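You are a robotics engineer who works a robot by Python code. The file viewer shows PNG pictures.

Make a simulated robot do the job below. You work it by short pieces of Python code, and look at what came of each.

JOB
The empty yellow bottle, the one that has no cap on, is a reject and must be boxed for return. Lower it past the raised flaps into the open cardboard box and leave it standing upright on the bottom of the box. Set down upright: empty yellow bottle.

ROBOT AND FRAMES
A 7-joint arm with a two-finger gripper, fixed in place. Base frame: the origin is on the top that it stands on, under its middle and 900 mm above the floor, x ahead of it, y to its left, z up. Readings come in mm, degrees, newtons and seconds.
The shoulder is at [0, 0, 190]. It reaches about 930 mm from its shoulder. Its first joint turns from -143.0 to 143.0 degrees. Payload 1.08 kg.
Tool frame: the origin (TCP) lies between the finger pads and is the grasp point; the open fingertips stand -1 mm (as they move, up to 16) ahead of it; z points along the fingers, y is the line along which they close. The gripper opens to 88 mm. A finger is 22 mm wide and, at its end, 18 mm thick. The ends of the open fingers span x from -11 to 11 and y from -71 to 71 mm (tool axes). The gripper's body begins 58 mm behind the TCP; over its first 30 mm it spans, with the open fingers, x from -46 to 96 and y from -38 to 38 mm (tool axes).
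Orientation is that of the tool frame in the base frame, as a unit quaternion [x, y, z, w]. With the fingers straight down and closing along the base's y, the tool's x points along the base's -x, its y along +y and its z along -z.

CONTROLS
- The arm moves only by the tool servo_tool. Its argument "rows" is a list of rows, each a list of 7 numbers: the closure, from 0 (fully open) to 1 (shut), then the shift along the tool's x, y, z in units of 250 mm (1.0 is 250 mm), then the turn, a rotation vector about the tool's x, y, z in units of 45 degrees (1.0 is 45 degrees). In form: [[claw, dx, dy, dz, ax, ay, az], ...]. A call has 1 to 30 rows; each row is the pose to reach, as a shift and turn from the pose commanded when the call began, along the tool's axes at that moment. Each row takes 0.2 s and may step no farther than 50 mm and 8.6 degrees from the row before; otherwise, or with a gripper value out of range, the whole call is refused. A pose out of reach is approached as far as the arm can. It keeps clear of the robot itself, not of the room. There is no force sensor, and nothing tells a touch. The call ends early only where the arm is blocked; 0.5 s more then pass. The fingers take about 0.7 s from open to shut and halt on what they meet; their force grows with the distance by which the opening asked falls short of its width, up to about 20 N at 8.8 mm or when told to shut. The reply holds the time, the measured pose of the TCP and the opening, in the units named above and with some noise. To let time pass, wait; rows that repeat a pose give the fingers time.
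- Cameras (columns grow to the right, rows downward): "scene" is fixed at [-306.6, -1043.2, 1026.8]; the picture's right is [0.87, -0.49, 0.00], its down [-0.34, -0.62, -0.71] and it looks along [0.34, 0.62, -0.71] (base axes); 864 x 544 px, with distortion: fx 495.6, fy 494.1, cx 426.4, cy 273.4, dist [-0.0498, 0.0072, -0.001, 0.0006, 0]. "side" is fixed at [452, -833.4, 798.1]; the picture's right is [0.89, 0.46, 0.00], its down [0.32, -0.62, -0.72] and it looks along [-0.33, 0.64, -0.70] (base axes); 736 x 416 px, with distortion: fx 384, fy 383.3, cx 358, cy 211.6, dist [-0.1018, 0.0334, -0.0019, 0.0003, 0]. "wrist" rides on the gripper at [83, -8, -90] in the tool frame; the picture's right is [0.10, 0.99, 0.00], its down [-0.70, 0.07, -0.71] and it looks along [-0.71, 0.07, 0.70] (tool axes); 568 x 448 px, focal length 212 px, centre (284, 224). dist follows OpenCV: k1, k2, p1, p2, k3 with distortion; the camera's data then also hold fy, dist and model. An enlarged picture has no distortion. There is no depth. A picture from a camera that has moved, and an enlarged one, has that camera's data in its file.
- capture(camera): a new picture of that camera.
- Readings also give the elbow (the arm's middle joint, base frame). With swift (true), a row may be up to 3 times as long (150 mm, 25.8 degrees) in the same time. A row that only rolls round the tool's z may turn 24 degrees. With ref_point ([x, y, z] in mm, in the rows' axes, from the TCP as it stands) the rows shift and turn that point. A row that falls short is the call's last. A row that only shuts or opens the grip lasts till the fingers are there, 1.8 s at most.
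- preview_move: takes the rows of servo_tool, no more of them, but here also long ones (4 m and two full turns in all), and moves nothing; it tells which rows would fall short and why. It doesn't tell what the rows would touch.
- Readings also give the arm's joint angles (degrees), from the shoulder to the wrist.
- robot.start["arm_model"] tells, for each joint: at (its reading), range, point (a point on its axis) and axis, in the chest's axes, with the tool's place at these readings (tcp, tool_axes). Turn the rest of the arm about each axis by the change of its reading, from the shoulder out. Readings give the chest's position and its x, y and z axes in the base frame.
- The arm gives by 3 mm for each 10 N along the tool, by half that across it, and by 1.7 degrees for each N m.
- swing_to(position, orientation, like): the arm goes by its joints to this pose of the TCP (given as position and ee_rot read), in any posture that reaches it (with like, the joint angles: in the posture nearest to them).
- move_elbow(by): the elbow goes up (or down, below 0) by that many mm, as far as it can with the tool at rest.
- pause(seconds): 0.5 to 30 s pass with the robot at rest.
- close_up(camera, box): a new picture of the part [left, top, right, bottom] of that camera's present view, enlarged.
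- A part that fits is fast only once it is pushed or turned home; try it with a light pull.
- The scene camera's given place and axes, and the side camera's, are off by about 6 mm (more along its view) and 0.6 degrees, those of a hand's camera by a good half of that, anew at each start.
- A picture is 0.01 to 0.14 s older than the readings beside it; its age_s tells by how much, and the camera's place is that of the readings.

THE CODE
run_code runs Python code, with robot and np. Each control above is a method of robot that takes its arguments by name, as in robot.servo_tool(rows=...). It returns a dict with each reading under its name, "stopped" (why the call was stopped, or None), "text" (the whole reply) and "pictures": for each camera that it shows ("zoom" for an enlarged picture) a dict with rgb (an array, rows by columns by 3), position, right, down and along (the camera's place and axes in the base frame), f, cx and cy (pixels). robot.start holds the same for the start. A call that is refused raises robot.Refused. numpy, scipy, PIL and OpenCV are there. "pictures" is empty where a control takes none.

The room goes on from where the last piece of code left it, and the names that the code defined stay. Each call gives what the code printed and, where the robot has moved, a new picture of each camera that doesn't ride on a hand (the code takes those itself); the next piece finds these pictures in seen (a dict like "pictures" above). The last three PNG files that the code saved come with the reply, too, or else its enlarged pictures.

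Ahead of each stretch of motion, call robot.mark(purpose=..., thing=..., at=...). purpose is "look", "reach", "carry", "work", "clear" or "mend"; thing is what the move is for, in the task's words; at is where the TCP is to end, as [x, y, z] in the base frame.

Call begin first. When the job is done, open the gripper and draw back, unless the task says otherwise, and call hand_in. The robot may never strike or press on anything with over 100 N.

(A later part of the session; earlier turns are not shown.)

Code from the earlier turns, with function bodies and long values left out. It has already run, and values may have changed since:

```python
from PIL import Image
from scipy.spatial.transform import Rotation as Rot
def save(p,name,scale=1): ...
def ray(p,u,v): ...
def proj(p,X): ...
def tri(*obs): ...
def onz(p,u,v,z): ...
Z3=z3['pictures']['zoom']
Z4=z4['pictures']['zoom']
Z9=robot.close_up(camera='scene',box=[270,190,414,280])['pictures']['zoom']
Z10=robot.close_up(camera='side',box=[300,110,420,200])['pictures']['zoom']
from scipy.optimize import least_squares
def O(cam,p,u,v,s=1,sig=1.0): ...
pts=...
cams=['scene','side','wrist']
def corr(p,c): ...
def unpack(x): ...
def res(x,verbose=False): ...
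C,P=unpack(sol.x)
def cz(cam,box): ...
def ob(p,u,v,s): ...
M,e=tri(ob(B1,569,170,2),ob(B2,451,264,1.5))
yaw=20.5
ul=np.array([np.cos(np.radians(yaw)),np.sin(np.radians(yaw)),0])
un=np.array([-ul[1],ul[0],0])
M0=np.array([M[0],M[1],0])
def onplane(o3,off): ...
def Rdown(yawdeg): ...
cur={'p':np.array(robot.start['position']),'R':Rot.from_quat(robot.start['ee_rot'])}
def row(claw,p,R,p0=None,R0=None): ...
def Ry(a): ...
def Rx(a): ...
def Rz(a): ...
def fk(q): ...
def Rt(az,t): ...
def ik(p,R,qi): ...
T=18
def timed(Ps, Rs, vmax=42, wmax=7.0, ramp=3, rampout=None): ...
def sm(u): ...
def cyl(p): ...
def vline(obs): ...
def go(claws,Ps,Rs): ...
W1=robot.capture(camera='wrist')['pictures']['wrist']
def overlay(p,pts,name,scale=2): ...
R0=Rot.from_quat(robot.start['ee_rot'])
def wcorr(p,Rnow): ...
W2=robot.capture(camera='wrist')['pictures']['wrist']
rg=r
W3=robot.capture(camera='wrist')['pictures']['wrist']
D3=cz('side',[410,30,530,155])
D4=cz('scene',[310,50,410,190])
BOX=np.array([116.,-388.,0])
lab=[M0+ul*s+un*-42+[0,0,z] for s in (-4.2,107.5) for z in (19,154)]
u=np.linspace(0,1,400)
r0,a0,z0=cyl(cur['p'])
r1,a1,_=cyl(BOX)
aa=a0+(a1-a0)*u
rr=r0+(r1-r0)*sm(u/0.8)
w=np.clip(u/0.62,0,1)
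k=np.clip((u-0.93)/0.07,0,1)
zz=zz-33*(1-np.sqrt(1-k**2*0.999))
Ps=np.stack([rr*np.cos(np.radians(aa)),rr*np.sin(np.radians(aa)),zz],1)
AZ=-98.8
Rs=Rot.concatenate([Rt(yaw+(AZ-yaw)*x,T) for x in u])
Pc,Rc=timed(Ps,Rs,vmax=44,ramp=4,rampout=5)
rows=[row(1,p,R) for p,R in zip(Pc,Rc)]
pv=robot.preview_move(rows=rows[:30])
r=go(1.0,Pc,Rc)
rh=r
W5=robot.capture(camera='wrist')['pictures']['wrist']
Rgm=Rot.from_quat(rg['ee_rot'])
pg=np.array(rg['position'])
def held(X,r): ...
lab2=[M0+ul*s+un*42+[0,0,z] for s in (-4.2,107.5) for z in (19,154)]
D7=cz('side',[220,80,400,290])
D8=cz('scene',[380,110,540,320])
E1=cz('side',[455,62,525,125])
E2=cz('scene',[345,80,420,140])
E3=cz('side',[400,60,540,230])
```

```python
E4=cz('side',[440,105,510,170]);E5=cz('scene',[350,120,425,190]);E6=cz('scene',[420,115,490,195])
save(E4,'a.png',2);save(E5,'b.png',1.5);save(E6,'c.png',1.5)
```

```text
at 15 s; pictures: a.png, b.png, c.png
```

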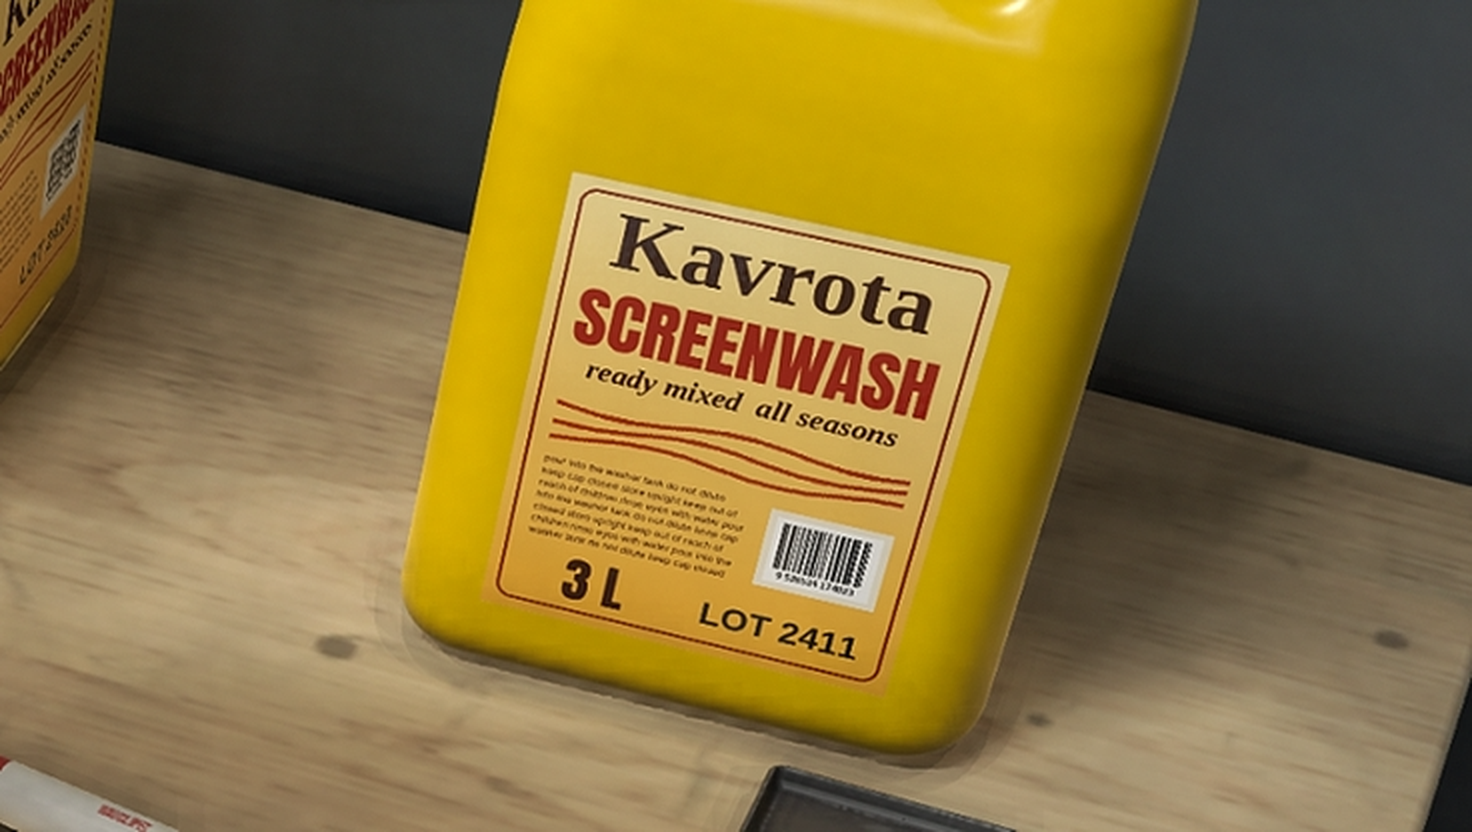

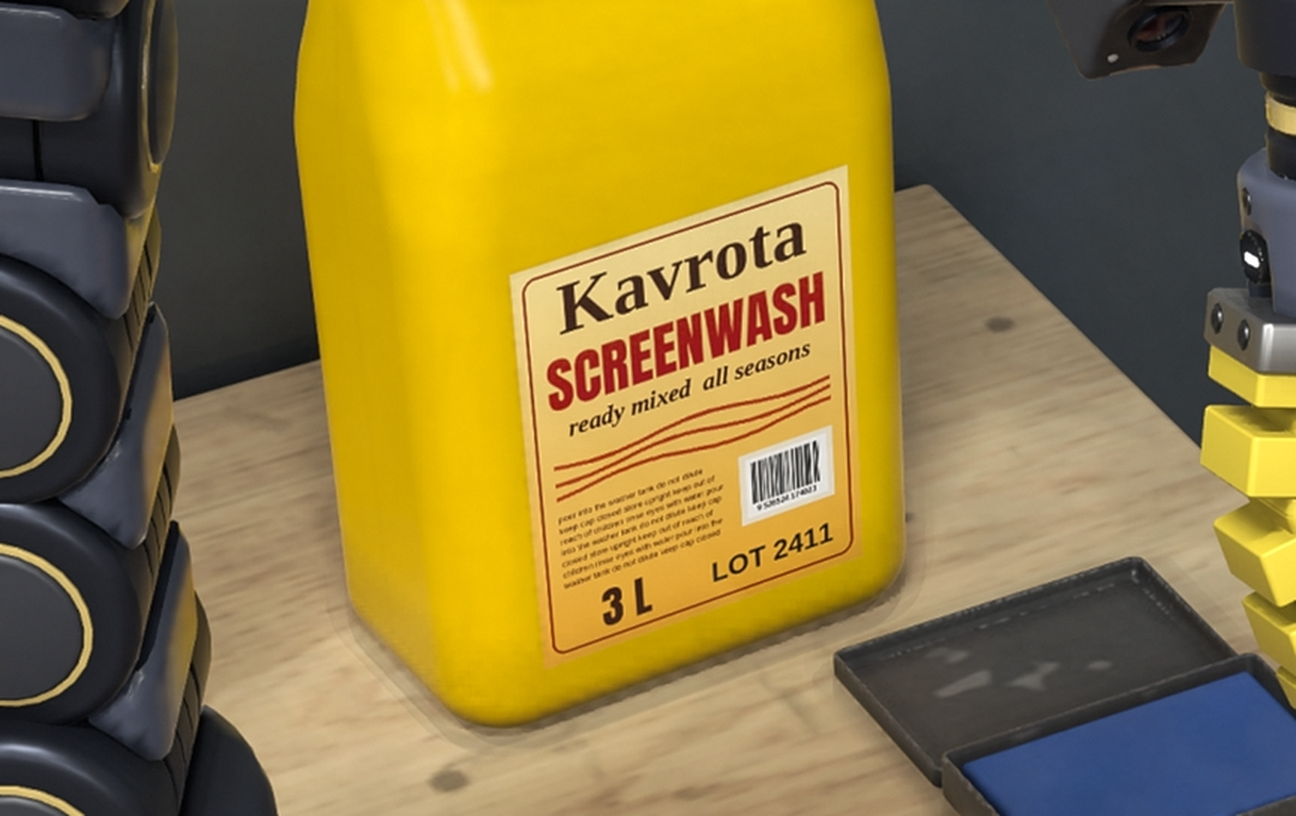

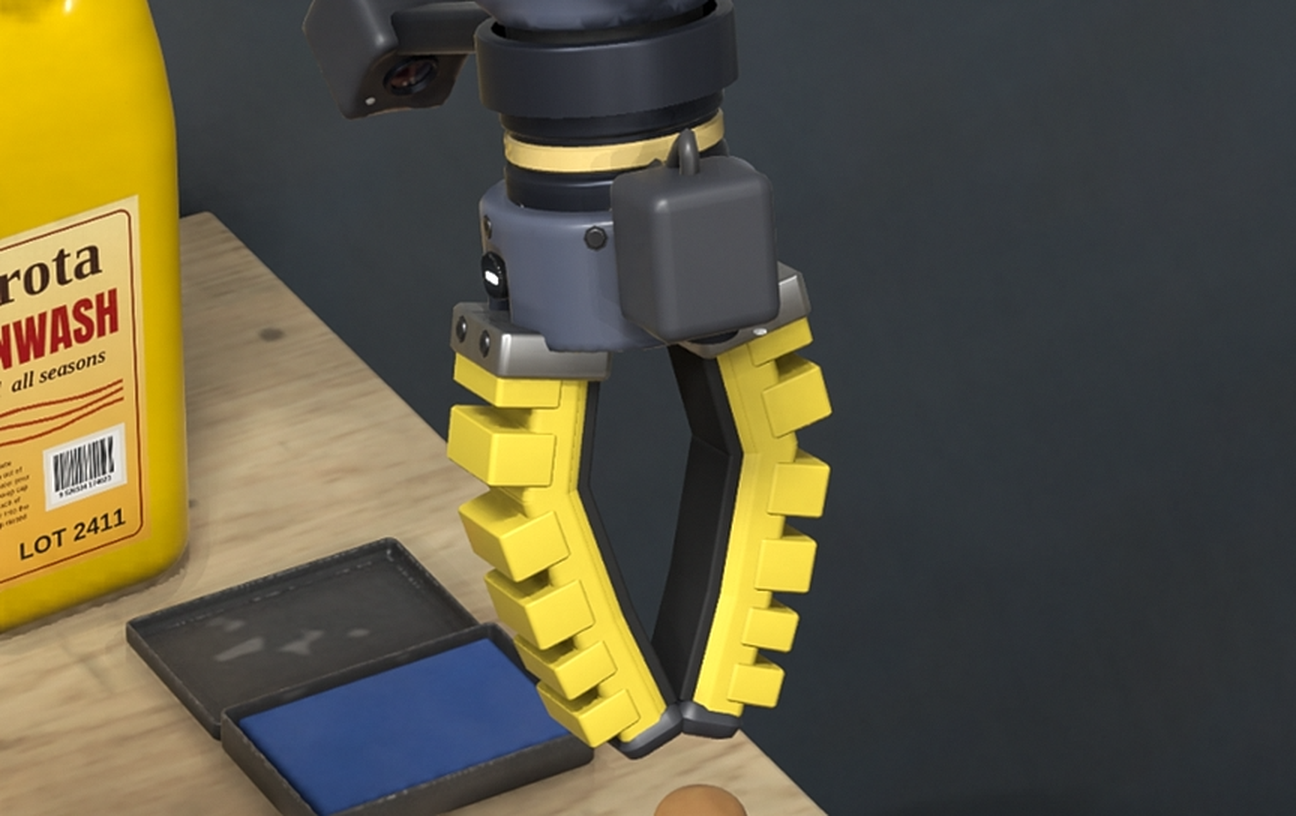

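```python
M2,e=tri(ob(E1,547,155,2),ob(E2,435,251,1.5));print('mouth',M2,e)
H2,e=tri(ob(E1,1021,226,2),ob(E2,848,130,1.5));print('handle end',H2,e,np.degrees(np.arctan2(*(H2-M2)[1::-1])))
TL,e=tri(ob(E4,572,173,2),ob(E5,510,276,1.5));print(TL,e)
TR,e=tri(ob(E4,1010,265,2),ob(E5,847,165,1.5));print(TR,e,np.degrees(np.arctan2(*(TR-TL)[1::-1])))
BL,e=tri(ob(E4,480,601,2),ob(E5,546,668,1.5));print(BL,e)
print('ink lid',tri(ob(E4,776,768,2),ob(E5,836,654,1.5)))
yaw2=float(np.degrees(np.arctan2(*(TR-TL)[1::-1])))
ul2=np.array([np.cos(np.radians(yaw2)),np.sin(np.radians(yaw2)),0]);un2=np.array([-ul2[1],ul2[0],0]);M20=M2*[1,1,0]
def loc(X): return np.array([(X-M20)@ul2,(X-M20)@un2,X[2]]).round(1)
print('label',loc(TL),loc(TR),loc(BL),'handle end',loc(H2))
for n,a,b in [('hole left',(638,408),(629,440)),('hole top',(850,338),(778,286)),('hole bottom',(800,553),(818,503))]:
    X,e=tri(ob(E1,*a,2),ob(E2,*b,1.5));print(n,loc(X),e)
def onp2(o3,off):
    o,d=ray(*o3);t=((M20+off*un2-o)@un2)/(d@un2);return loc(o+t*d)
print('upper edge side',[onp2(ob(E1,u,v,2),-15).tolist() for u,v in [(660,390),(715,370),(780,352),(840,338),(875,350),(886,385)]])
print('upper edge scene',[onp2(ob(E2,u,v,1.5),-15).tolist() for u,v in [(640,410),(665,387),(705,342),(745,300),(778,286),(803,305)]])
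print('far lower edge side',[onp2(ob(E1,u,v,2),20).tolist() for u,v in [(715,373),(770,403),(820,428),(850,434),(876,427)]])
print('far lower edge scene',[onp2(ob(E2,u,v,1.5),20).tolist() for u,v in [(665,388),(695,383),(720,362),(742,315)]])
# finger shape from the wrist pictures, on the plane x_tool=+11
def fing(W,rr,u,v,x=11):
    Rm=Rot.from_quat(rr['ee_rot']);o,d=ray(*ob(W,u,v,2));o=Rm.inv().apply(o-np.array(rr['position']));d=Rm.inv().apply(d)
    return (o+d*(x-o[0])/d[0])[1:].round(1).tolist()
print('shut',[fing(W5,rh,*a) for a in [(497,575),(495,505),(552,425),(553,385),(600,575),(606,515)]])
print('38',[fing(W3,rg,*a) for a in [(487,568),(474,515),(478,450),(415,376),(608,572),(622,520),(622,462)]])
print('58',[fing(W2,rg,*a) for a in [(483,570),(452,500),(447,440),(440,370),(618,572),(640,515),(652,462)]])
save(robot.close_up(camera='wrist',box=[170,160,390,320])['pictures']['zoom'],'a.png',2)
for W,n in ((W3,'b.png'),(W1,'c.png')):
    Image.fromarray(W['rgb'][(120 if n=='b.png' else 50):(320 if n=='b.png' else 250),170:390]).resize((1100,1000),Image.LANCZOS).save(n)
```

```text
mouth [247.2 350.1 293.7] [0.1, 0.1]
handle end [358.7 354.6 297. ] [0.9, 0.9] 2.3111314527614013
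[244.5 299.1 158. ] [0.1, 0.1]
[355.8 305.6 158.9] [0.1, 0.1] 3.3423183370325873
[245.2 297.7  25. ] [0.2, 0.2]
ink lid (array([336. , 284.3,   7.9]), [0.1, 0.1])
label [ -5.7 -50.8 158. ] [105.8 -50.8 158.9] [ -5.1 -52.2  25. ] handle end [111.6  -2.  297. ]
hole left [ 37.4 -20.4 244.5] [0.2, 0.2]
hole top [ 81.6 -18.1 270.9] [0.0, 0.0]
hole bottom [ 84.2 -28.3 218.9] [0.9, 0.9]
upper edge side [[41.1, -15.0, 247.8], [52.7, -15.0, 255.4], [66.5, -15.0, 262.9], [79.2, -15.0, 269.1], [87.9, -15.0, 267.8], [92.6, -15.0, 259.7]]
upper edge scene [[43.7, -15.0, 247.9], [50.9, -15.0, 251.9], [62.5, -15.0, 260.3], [74.1, -15.0, 268.0], [83.3, -15.0, 269.1], [89.9, -15.0, 262.5]]
far lower edge side [[50.4, 20.0, 238.5], [65.3, 20.0, 233.5], [78.7, 20.0, 229.6], [86.2, 20.0, 229.6], [91.8, 20.0, 232.6]]
far lower edge scene [[68.8, 20.0, 231.4], [77.2, 20.0, 230.4], [84.6, 20.0, 234.0], [91.5, 20.0, 244.6]]
shut [[-13.8, -51.1], [-16.1, -35.1], [-4.7, -8.5], [-4.9, 8.6], [5.7, -50.0], [7.7, -35.9]]
38 [[-17.3, -50.2], [-21.6, -38.4], [-23.5, -19.7], [-44.9, 7.1], [5.7, -49.8], [9.5, -37.4], [11.1, -20.3]]
58 [[-17.5, -50.1], [-26.2, -34.4], [-30.8, -16.7], [-38.4, 11.3], [8.0, -49.1], [14.0, -35.2], [18.9, -19.0]]
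at 15 s; pictures: a.png, b.png, c.png
```

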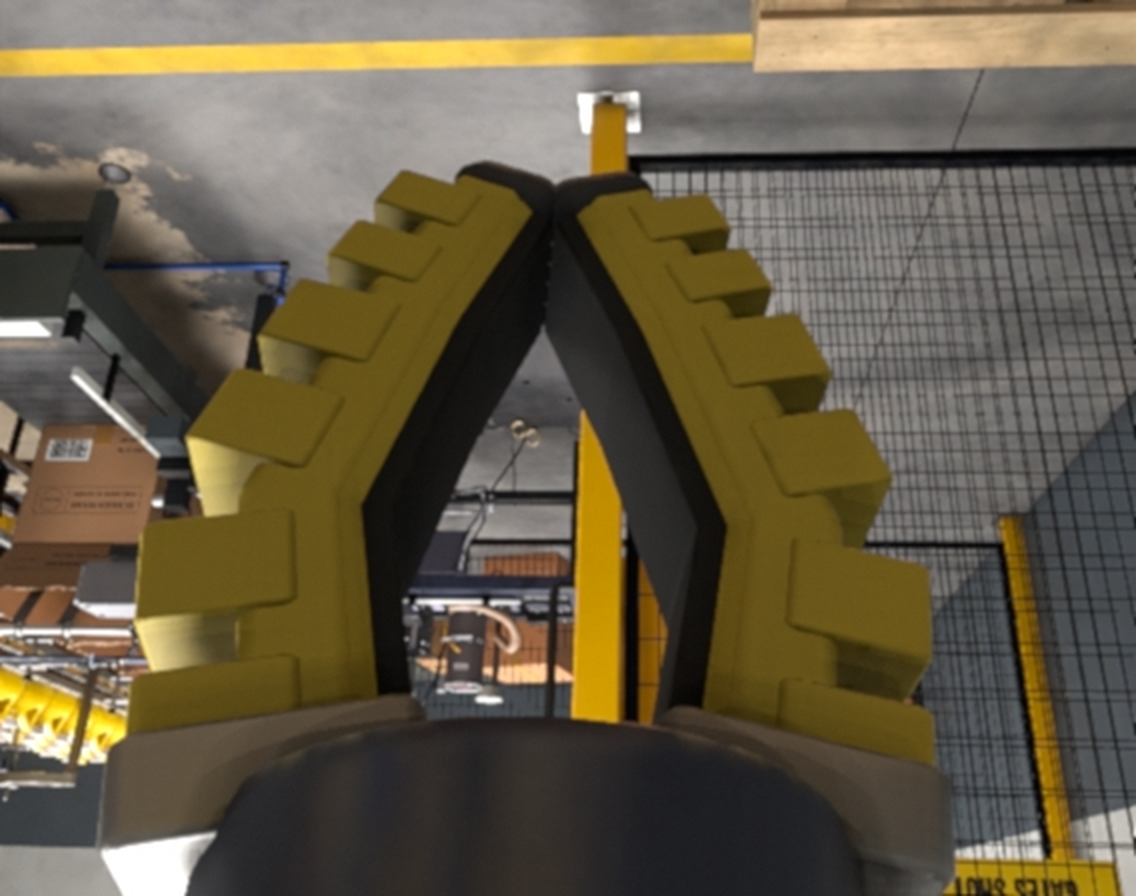

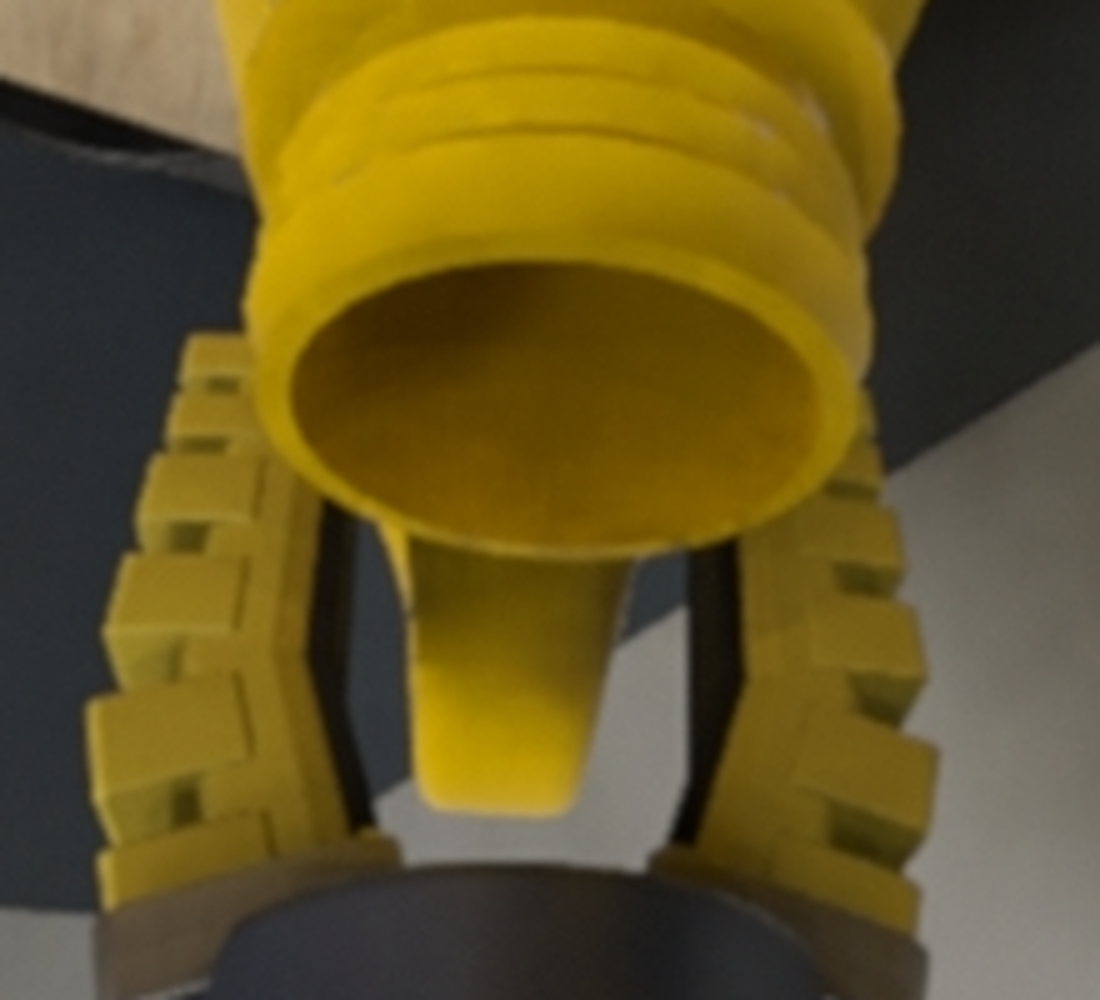

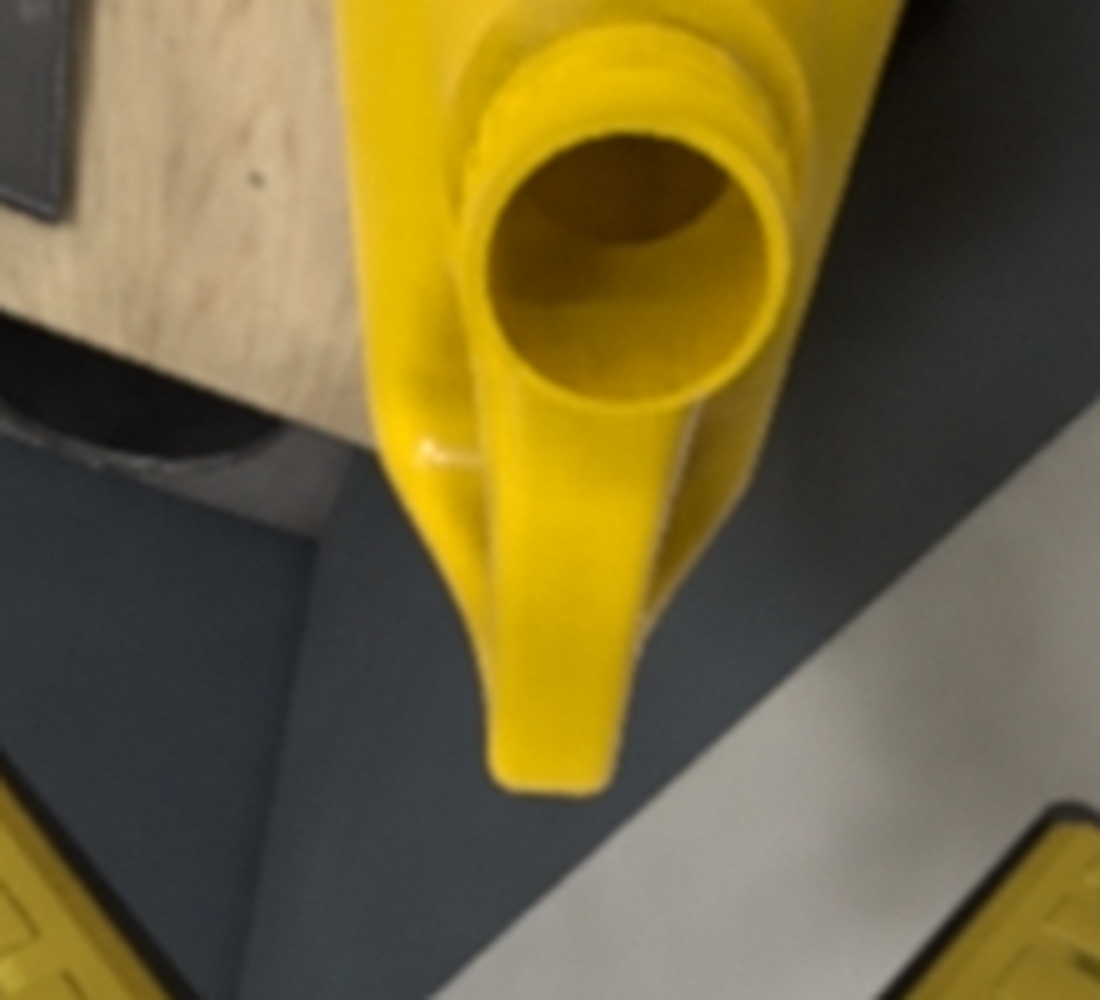

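```python
F1=cz('scene',[100,135,175,215]);save(F1,'a.png',1.5)
F2=cz('side',[262,20,322,75]);save(F2,'b.png',2)
# width of the rear post from the first wrist picture over the bottle
W1c=wcorr(W1,Rot.from_quat([-0.175,0.972,0.028,0.154]))
def w1(u,v): return (W1c,170+(u+.5)/5-.5,50+(v+.5)/5-.5)
def on_s(o3,s):
    o,d=ray(*o3);t=((M0+s*ul-o)@ul)/(d@ul);X=o+t*d;return np.array([s,(X-M0)@un,X[2]]).round(1)
for L,R_,s in [((490,765),(612,775),114),((487,700),(625,712),115),((478,640),(640,655),116),((450,580),(675,600),118),((415,520),(715,540),120),((382,465),(750,485),121)]:
    a=on_s(w1(*L),s);b=on_s(w1(*R_),s);print(a,b,round(b[1]-a[1],1))
```

```text
[114.  -10.9 292.9] [114.   14.7 293.1] 25.6
[115.  -12.6 275.8] [115.   17.6 276. ] 30.2
[116.  -15.7 258.8] [116.   21.1 259.2] 36.8
[118.  -23.5 240.3] [118.   29.8 240.3] 53.3
[120.  -33.6 220.6] [120.   40.6 218. ] 74.2
[121.  -43.6 202.2] [121.   50.8 196.7] 94.4
at 15 s; pictures: a.png, b.png
```

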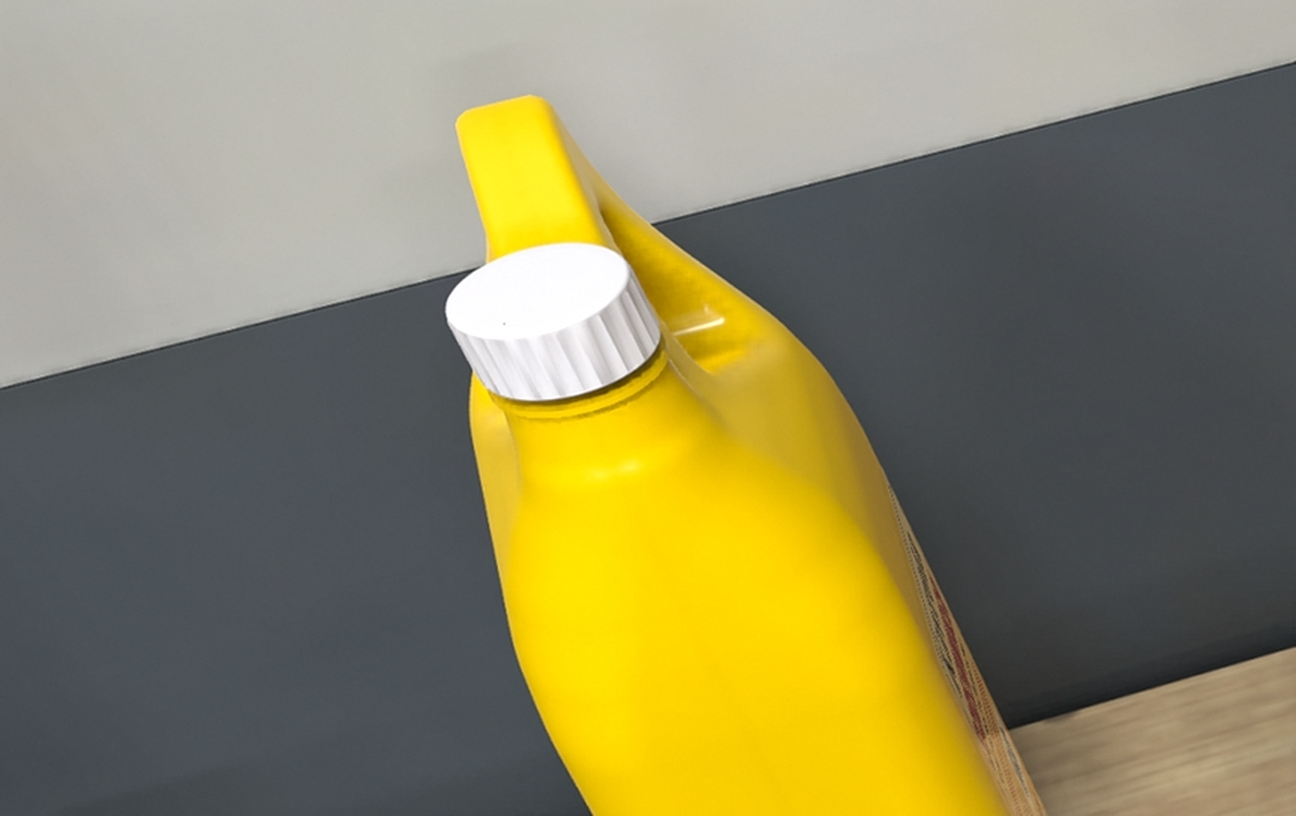

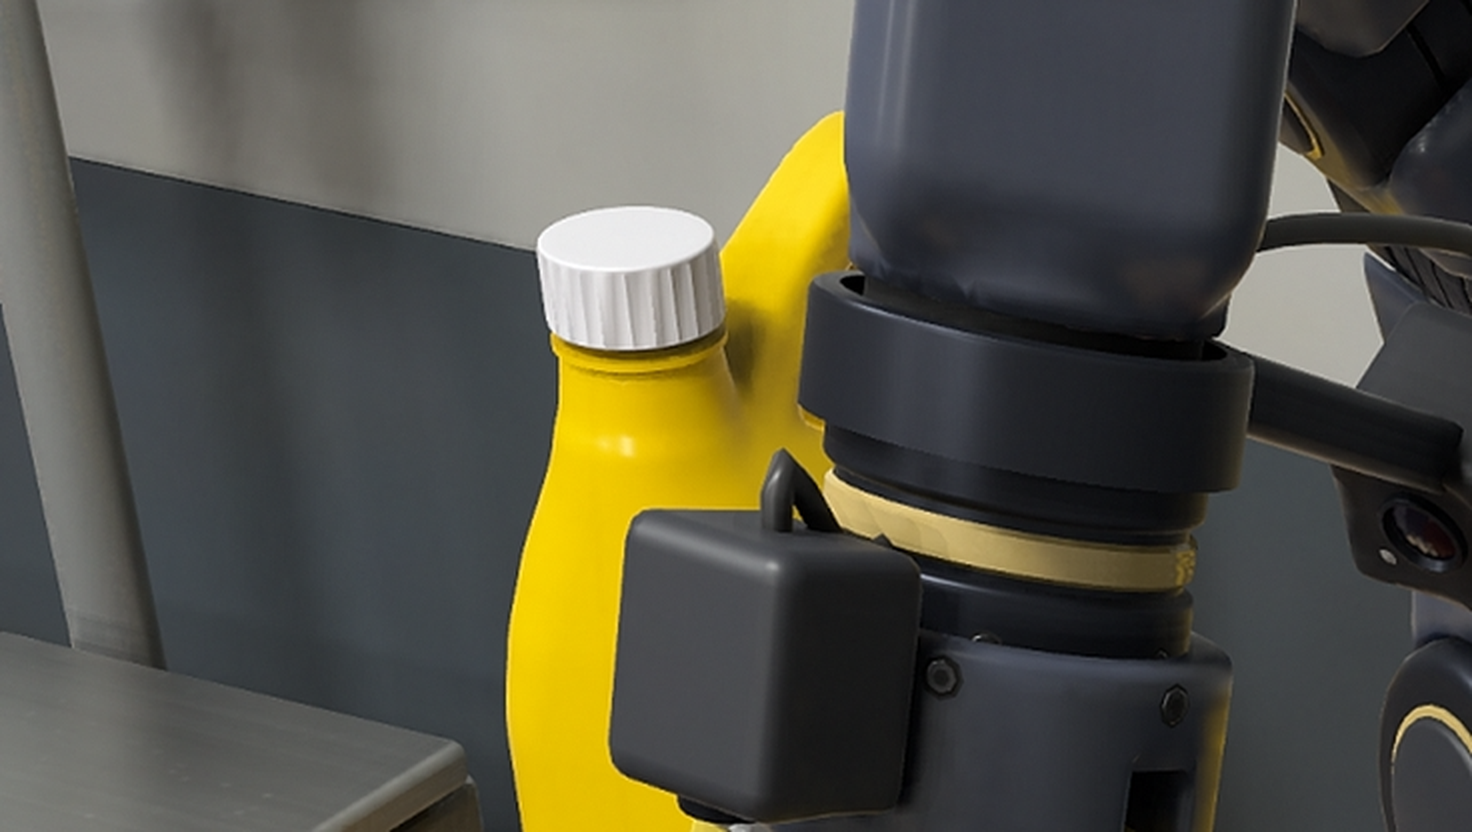

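```python
def crop(p,box,name,k):
    Image.fromarray(p['rgb'][box[1]:box[3],box[0]:box[2]]).resize(((box[2]-box[0])*k,(box[3]-box[1])*k),Image.BICUBIC).save(name)
crop(D3,(330,90,470,220),'a.png',8);crop(D4,(370,120,510,260),'b.png',8)
def loc1(X): return np.array([(X-M0)@ul,(X-M0)@un,X[2]]).round(1)
print('TCP',loc1(pg))
for a,b in [((770,356),(672,332)),((818,347),(702,322))]:
    X,e=tri(ob(D3,*a,2),ob(D4,*b,1.5));print(loc1(X),e,Rgm.inv().apply(X-pg).round(1))
# shut tips now, in tool axes
F3=cz('side',[280,85,340,135]);save(F3,'c.png',2)
```

```text
TCP [ 60.1   1.  267.6]
[ 49.9 -34.  248.8] [0.3, 0.3] [ 15.4 -35.1  14.7]
[ 70.8 -37.1 252.2] [3.6, 3.6] [ -5.5 -38.1  18. ]
at 15 s; pictures: a.png, b.png, c.png
```

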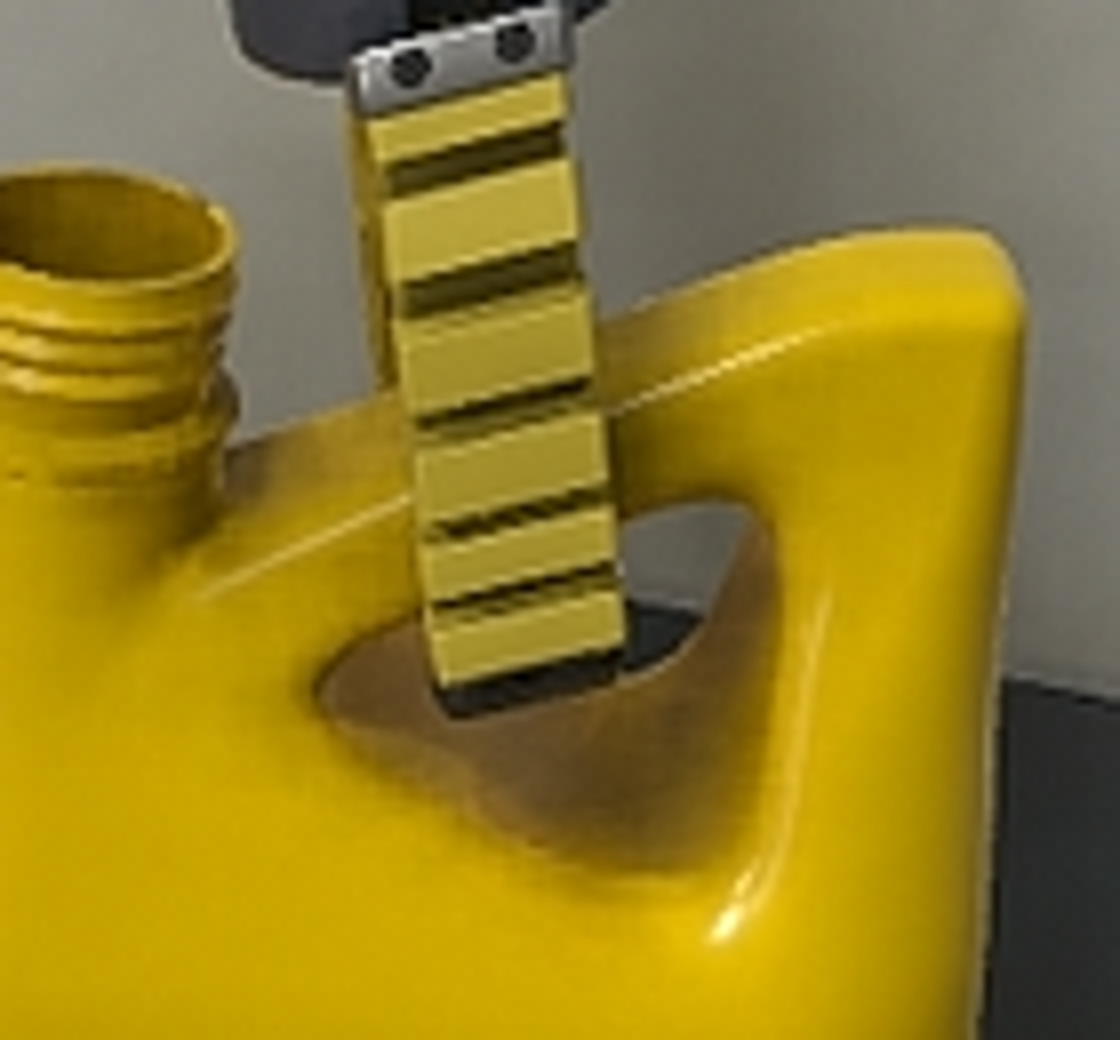

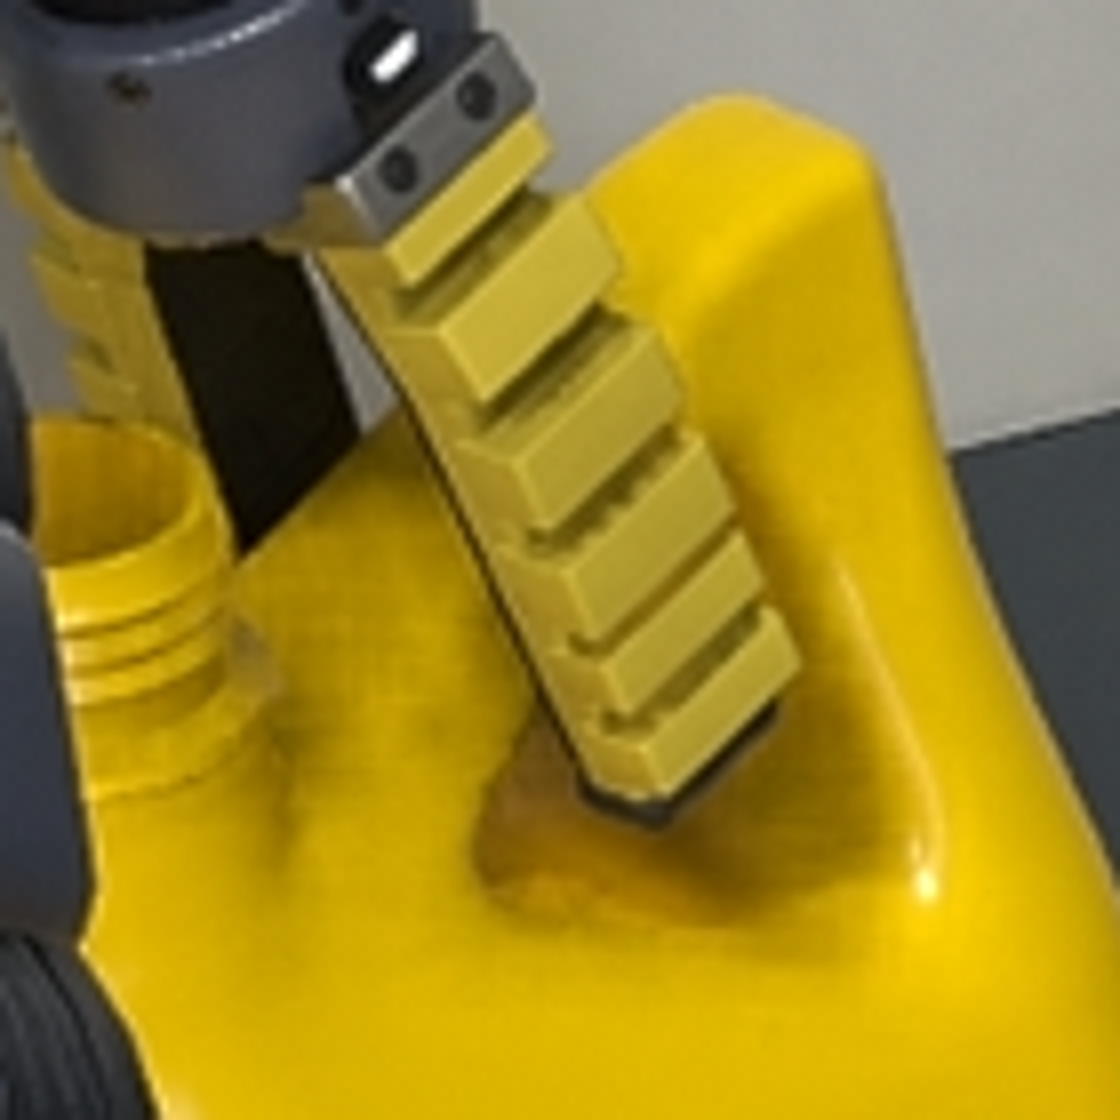

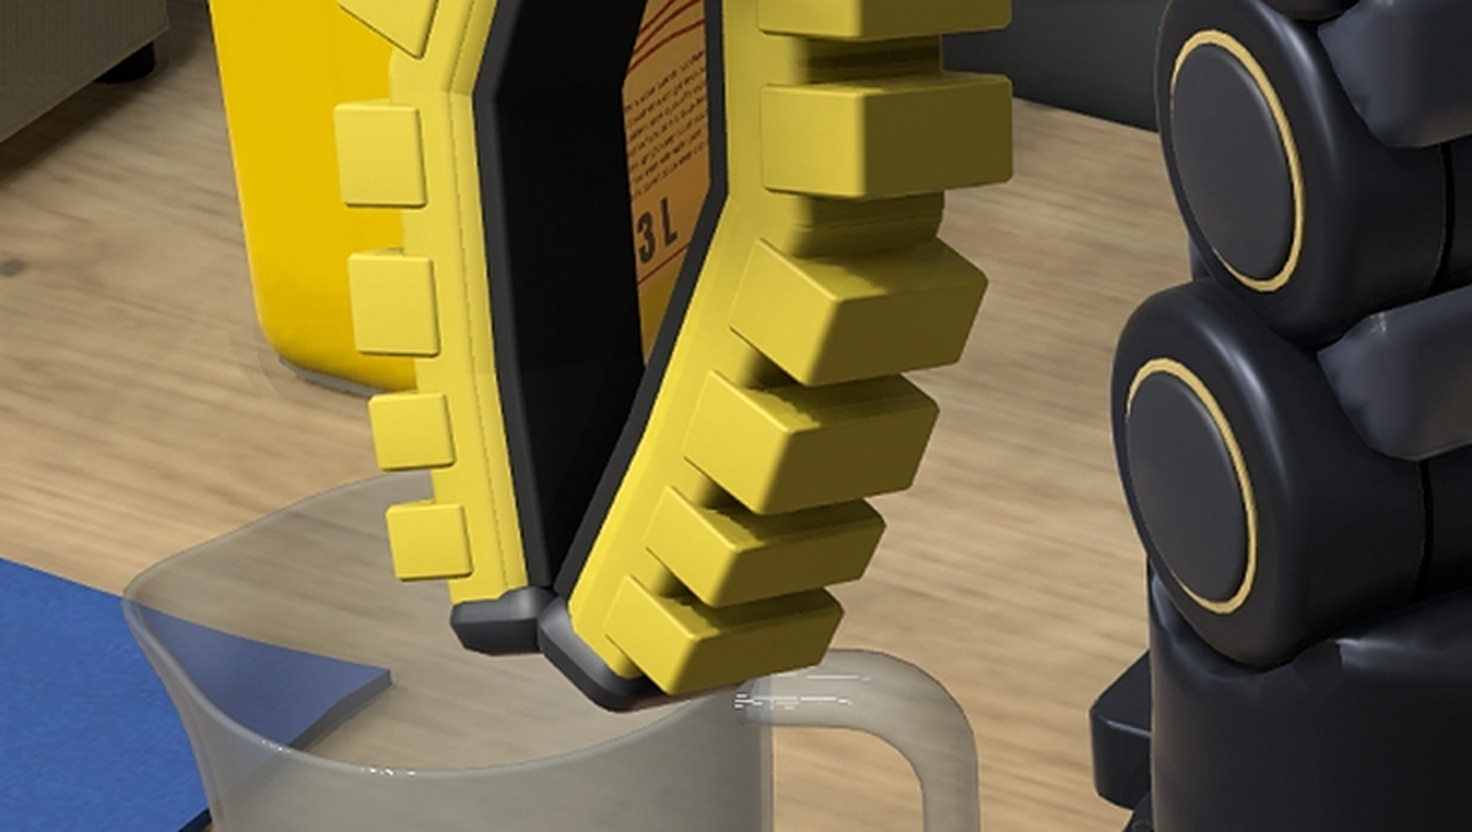

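```python
# joint fit: fixed cameras + wrist camera mount (tool frame), using all pictures so far
def unc(p,cam):
    c=C[cam];R=Rot.from_rotvec(-np.radians(c[3:6])).as_matrix();q=dict(p);q['position']=p['position']-c[:3]
    for k in ('right','down','along'): q[k]=R@p[k]
    return q
Rw={'W0':R0,'W1':Rot.from_quat([-0.175,0.972,0.028,0.154]),'W2':Rot.from_quat([-0.173,0.973,0.027,0.152]),'W3':Rgm,'W5':Rot.from_quat(rh['ee_rot'])}
pts2={}
for n,(obs,con) in pts.items():
    pts2[n]=([(('W0' if o[0]=='wrist' else o[0]),)+o[1:] for o in obs],con)
def add(n,*o): pts2[n][0].extend(o)
add('mouth',O('W1',W1,594,208,2,.7),O('W2',W2,594,402,2,1.5))
add('padFR',O('W1',W1,183,119,2),O('W2',W2,104,146,2))
add('knot',O('W1',W1,442,172,2),O('W2',W2,419,205,2))
add('fl_near_r',O('W5',W5,383,246,2));add('fl_near_l',O('W5',W5,705,278,2))
add('fl_right_near',O('W5',W5,356,235,2));add('fl_left_near',O('W5',W5,728,277,2))
pts2['mouth2']=([O('side',unc(E1,'side'),547,155,2),O('scene',unc(E2,'scene'),435,251,1.5)],None)
names2=list(pts2)
def camof(cam,p,Cn):
    if cam in Rw: return corr(p,np.concatenate([Rw[cam].apply(Cn['wrist'][:3]),Rw[cam].apply(Cn['wrist'][3:])]))
    return corr(p,Cn[cam])
def unpack2(x): return {c:x[6*i:6*i+6] for i,c in enumerate(cams)},{n:x[18+3*i:21+3*i] for i,n in enumerate(names2)}
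def toolray(cam,W,rr,u,v,Cn):
    o,d=ray(*ob(camof(cam,W,Cn),u,v,2));return Rw[cam].inv().apply(o-np.array(rr['position'])),Rw[cam].inv().apply(d)
def res2(x,verbose=False):
    Cn,Pn=unpack2(x);r=[]
    for c in cams:
        k=.6 if c=='wrist' else 1
        r+=list(Cn[c][:3]/(6*k))+list(Cn[c][3:]/(.5*k))
    for n in names2:
        obs,con=pts2[n];e=[]
        for cam,p,u,v,sig in obs:
            d=(proj(camof(cam,p,Cn),Pn[n])[0]-[u,v]);e.append(d.round(1).tolist());r+=list(d/sig)
        if con:
            for j in range(3):
                if con[j] is not None: r.append((Pn[n][j]-con[j])/con[3])
        if verbose: print(n,Pn[n].round(1),e)
    r.append(((Pn['screwL'][0]+Pn['screwR'][0])/2-457.5)/1.0)
    for cam,p,u,v,s in [('side',Z10,671,545,2),('scene',Z9,674,470,1.5)]:
        o,d=ray(corr(p,Cn[cam]),u/s,v/s);n=np.cross(d,[0,0,1]);n/=np.linalg.norm(n);r.append(o@n/1.0)
    # shut tips meet at y_tool=0
    for u,v,xx in [(553,385,11),(551,427,-11)]:
        o,d=toolray('W5',W5,rh,u,v,Cn);X=o+d*(xx-o[0])/d[0];r.append(X[1]/0.7)
        if verbose: print('tip',X.round(1))
    # finger-base screws at the grasp, seen by the fixed cameras, are symmetric about x_tool=0
    Xs=[]
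    for a,b in [((410,67),(400,168)),((515,41),(477,95))]:
        A=np.zeros((3,3));bb=np.zeros(3)
        for p,u,v in [(corr(unc(D3,'side'),Cn['side']),330+(a[0]+.5)/8-.5,90+(a[1]+.5)/8-.5),(corr(unc(D4,'scene'),Cn['scene']),370+(b[0]+.5)/8-.5,120+(b[1]+.5)/8-.5)]:
            o,d=ray(p,u,v);Mx=np.eye(3)-np.outer(d,d);A+=Mx;bb+=Mx@o
        Xs.append(Rgm.inv().apply(np.linalg.solve(A,bb)-pg))
    r.append((Xs[0][0]+Xs[1][0])/2/1.0)
    if verbose: print('screws',np.round(Xs,1))
    return np.array(r)
x0=np.concatenate([C['scene'],C['side'],np.zeros(6)]+[P[n] if n in P else M2 for n in names2])
sol2=least_squares(res2,x0,loss='soft_l1',x_scale='jac')
C2,P2=unpack2(sol2.x);res2(sol2.x,True);print({k:v.round(2) for k,v in C2.items()})
```

```text
mouth [192.7 406.8 293.4] [[1.1, 0.1], [-1.4, 0.1], [-0.5, 0.0], [0.5, -0.1]]
knob [409.9  29.5  59.5] [[-0.4, 0.1], [-0.3, -0.7], [-0.5, 0.5]]
tcorner [ 498.4 -110.2   -3.7] [[0.4, 0.1], [-0.1, -3.0], [-1.2, -0.2]]
card1 [167.4  57.2   0.3] [[-0.1, 0.2], [0.3, -0.2]]
card2 [293.8  57.4   0.4] [[-0.2, 0.3], [0.5, 0.0]]
knot [3.944e+02 3.562e+02 1.000e-01] [[0.0, 0.2], [-0.6, -0.7], [0.1, 0.0], [0.1, 0.1]]
padFL [340.4 152.6  11.9] [[0.1, -0.0], [0.1, 0.5], [1.2, -0.2]]
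padFR [439.8 151.9  11.9] [[1.1, -0.4], [-1.1, -0.0], [0.4, -2.1], [-0.5, -0.6], [2.1, 0.3]]
lidBL [337.  289.5   6.9] [[0.1, 0.3], [0.2, -0.6]]
fl_far_l [ -11.3 -184.7  203.7] [[0.0, 0.0], [0.0, -0.0]]
fl_left_far [ -33.  -189.4  205.6] [[-0.1, -0.2], [-0.1, 0.3]]
fl_far_r [ 300.7 -237.6  203.1] [[0.1, 0.2], [0.1, -0.3]]
fl_right_far [ 314.5 -243.3  206.6] [[-0.0, -0.1], [-0.0, 0.1]]
fl_right_near [ 263.5 -579.   204.1] [[-1.1, 0.6], [0.3, -0.0], [185.7, 19.5]]
fl_near_r [ 244.2 -584.5  200.6] [[-1.5, 0.4], [0.3, 0.1], [161.4, 15.3]]
fl_near_l [ -65.3 -539.6  207.7] [[2.3, -0.2], [-1.1, 0.0], [-159.6, -11.6]]
fl_left_near [ -87.2 -528.4  210.4] [[1.3, -0.5], [-3.7, 0.5], [-185.5, -14.9]]
rim_near_r [ 249.9 -579.6   44.6] [[0.2, 0.2], [0.1, -0.3]]
rim_near_l [ -67.9 -531.1   46.6] [[-0.3, -0.4], [-0.2, 0.7]]
bot_near_r [ 253.3 -577.4 -271.2] [[-0.0, -0.0], [-0.2, 0.6]]
bot_near_l [ -69.5 -529.6 -265.9] [[0.0, 0.0], [0.1, -0.3]]
screwL [ 451.6 -183.6  372.9] [[-0.0, -0.1], [-0.1, 0.2]]
screwR [ 463.8 -183.4  373. ] [[0.0, 0.0], [-0.0, -0.1]]
tip [ 457.6 -224.4  305.5] [[-0.1, -0.2], [-0.7, 0.1]]
floorX [ 743.7 -651.9 -900. ] [[-0.3, 0.2], [-0.1, 0.4]]
mouth2 [248.7 353.1 295.4] [[-0.1, 0.4], [-0.0, -0.3]]
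tip [11.  -0.7  9.2]
tip [-11.    0.   14.4]
screws [[  7.7 -31.  -67.3]
 [ -4.6 -30.7 -67.1]]
{'scene': array([ 2.38, -2.58, -1.32, -0.57,  0.61,  0.06]), 'side': array([-1.64, -5.63,  1.4 ,  0.32, -0.03, -0.  ]), 'wrist': array([ 4.47,  3.69, -5.82, -0.46,  0.12,  0.4 ])}
at 15 s; pictures: none, as the robot has not moved
```

```python
for n in ('fl_near_r','fl_near_l','fl_right_near','fl_left_near'): pts2[n][0].pop()
add('fl_near_l',O('W5',W5,383,246,2));add('fl_near_r',O('W5',W5,705,278,2))
add('fl_left_near',O('W5',W5,356,235,2));add('fl_right_near',O('W5',W5,728,277,2))
add('rim_near_l',O('W5',W5,413,139,2,2));add('rim_near_r',O('W5',W5,696,173,2,2))
sol2=least_squares(res2,x0,loss='soft_l1',x_scale='jac')
C2,P2=unpack2(sol2.x);res2(sol2.x,True);print({k:v.round(2) for k,v in C2.items()})
def re(p,cam): return corr(unc(p,cam),C2[cam])
W5c=camof('W5',W5,C2)
for z in (-255,-260,-265,-270): print(z,onz(*ob(corr(Z3,C2['side']),770,381,2),z),onz(*ob(corr(Z4,C2['scene']),931,520,2),z),onz(*ob(W5c,453,18,2),z),onz(*ob(W5c,673,47,2),z))
print('rim',onz(*ob(corr(Z3,C2['side']),749,187,2),44),onz(*ob(corr(Z4,C2['scene']),954,256,2),44),onz(*ob(W5c,413,139,2),44),onz(*ob(W5c,696,173,2),44))
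E1c,E2c=re(E1,'side'),re(E2,'scene')
N=P2['mouth2'].copy();N0=N*[1,1,0]
def onp3(o3,off):
    o,d=ray(*o3);t=((N0+off*un2-o)@un2)/(d@un2);X=o+t*d;return [round(float((X-N0)@ul2),1),round(float(X[2]),1)]
print('bar top far edge',[onp3(ob(E1c,u,v,2),13) for u,v in [(615,284),(660,275),(700,265),(760,251)]])
print('bar top near edge',[onp3(ob(E1c,u,v,2),-14) for u,v in [(565,357),(620,338),(680,320),(760,295)]])
print('neck sides',[onp3(ob(E1c,u,v,2),0) for u,v in [(469,150),(625,163),(457,187),(622,188),(436,230),(622,250)]])
Image.fromarray(W5['rgb'][0:150,120:450]).resize((1320,600),Image.BICUBIC).point(lambda v:min(255,v*1.8)).save('a.png')
```

```text
mouth [193.7 407.2 293.4] [[1.4, 0.1], [-1.0, 0.0], [-0.3, -0.0], [0.4, -0.1]]
knob [410.7  28.7  60.6] [[-0.2, 0.1], [-0.6, -0.4], [-0.2, 0.6]]
tcorner [ 499.6 -110.7   -3. ] [[0.3, 0.1], [0.0, -2.4], [-1.5, -0.2]]
card1 [168.3  57.4   0.3] [[-0.0, 0.1], [0.2, -0.1]]
card2 [295.   57.7   0.4] [[-0.3, 0.2], [0.5, 0.3]]
knot [396.5 356.6   0. ] [[0.0, 0.1], [-0.1, -0.3], [0.1, -0.0], [0.0, 0.1]]
padFL [341.5 151.9  12.7] [[0.2, -0.0], [-0.2, 0.7], [2.2, 0.4]]
padFR [441.5 152.3  12.2] [[0.8, -0.6], [-0.6, 0.3], [0.8, -0.5], [-0.5, -1.1], [2.0, -0.2]]
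lidBL [338.5 289.1   7.5] [[0.1, 0.2], [0.2, -0.5]]
fl_far_l [ -11.5 -183.3  202.8] [[0.1, 0.2], [0.1, -0.2]]
fl_left_far [ -33.3 -188.   204.7] [[-0.0, -0.1], [-0.1, 0.2]]
fl_far_r [ 300.9 -237.1  203.4] [[0.1, 0.2], [0.1, -0.3]]
fl_right_far [ 314.7 -242.8  207. ] [[-0.0, -0.1], [-0.1, 0.2]]
fl_right_near [ 263.4 -580.1  206.9] [[0.3, -0.2], [-0.4, 0.0], [-0.0, -0.6]]
fl_near_r [ 244.1 -585.4  202.9] [[-0.3, -0.3], [-0.4, 0.3], [0.6, -0.0]]
fl_near_l [ -67.5 -535.9  203.5] [[0.2, 0.2], [0.2, -0.2], [-0.3, 0.1]]
fl_left_near [ -87.9 -523.1  203.7] [[0.0, -0.5], [-0.2, 1.2], [-0.7, -0.0]]
rim_near_r [ 250.2 -579.1   43.7] [[-0.1, 0.1], [0.3, -0.1], [-0.0, 1.4]]
rim_near_l [ -68.4 -529.6   44.1] [[-0.4, -0.4], [0.2, 0.9], [-0.9, 2.2]]
bot_near_r [ 254.4 -577.9 -272.1] [[-0.1, -0.1], [-0.4, 1.1]]
bot_near_l [ -69.1 -529.1 -268.1] [[0.0, 0.0], [0.0, -0.1]]
screwL [ 451.5 -183.5  374.1] [[0.0, 0.0], [-0.0, -0.0]]
screwR [ 463.7 -183.3  374.3] [[0.0, 0.2], [0.1, -0.3]]
tip [ 457.6 -224.5  306.7] [[-0.0, -0.2], [-0.7, 0.1]]
floorX [ 747.9 -654.1 -900.1] [[-0.3, -0.0], [-0.4, 0.4]]
mouth2 [249.4 353.5 295.6] [[-0.1, 0.2], [-0.0, -0.1]]
tip [11.  -0.6  7.9]
tip [-11.    0.2  13.4]
screws [[  7.  -30.8 -67.3]
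 [ -5.3 -30.5 -67. ]]
{'scene': array([-3.03, -1.06, -0.09, -0.65,  0.43, -0.07]), 'side': array([-3.52, -5.2 ,  2.83,  0.29, -0.18, -0.06]), 'wrist': array([ 3.54,  3.77, -5.56, -0.39,  0.04,  0.26])}
-255 [  -7.8 -199.  -255. ] [ 301.6 -249.  -255. ] [ -64.4 -523.4 -255. ] [ 248.5 -570.8 -255. ]
-260 [  -9.9 -195.9 -260. ] [ 304.  -245.9 -260. ] [ -65.6 -524.9 -260. ] [ 249.2 -572.7 -260. ]
-265 [ -12.1 -192.9 -265. ] [ 306.4 -242.8 -265. ] [ -66.8 -526.4 -265. ] [ 249.9 -574.5 -265. ]
-270 [ -14.2 -189.9 -270. ] [ 308.8 -239.7 -270. ] [ -68. -528. -270.] [ 250.7 -576.3 -270. ]
rim [ -12.9 -195.6   44. ] [ 301.1 -244.1   44. ] [ -64.7 -525.4   44. ] [ 249.6 -575.8   44. ]
bar top far edge [[22.1, 261.3], [32.2, 265.7], [41.1, 270.0], [54.3, 276.2]]
bar top near edge [[16.8, 252.8], [28.7, 260.1], [41.7, 267.4], [58.6, 277.2]]
neck sides [[-18.8, 293.6], [18.7, 297.2], [-19.8, 284.0], [19.4, 291.0], [-22.6, 272.3], [22.9, 275.8]]
at 15 s; pictures: a.png
```

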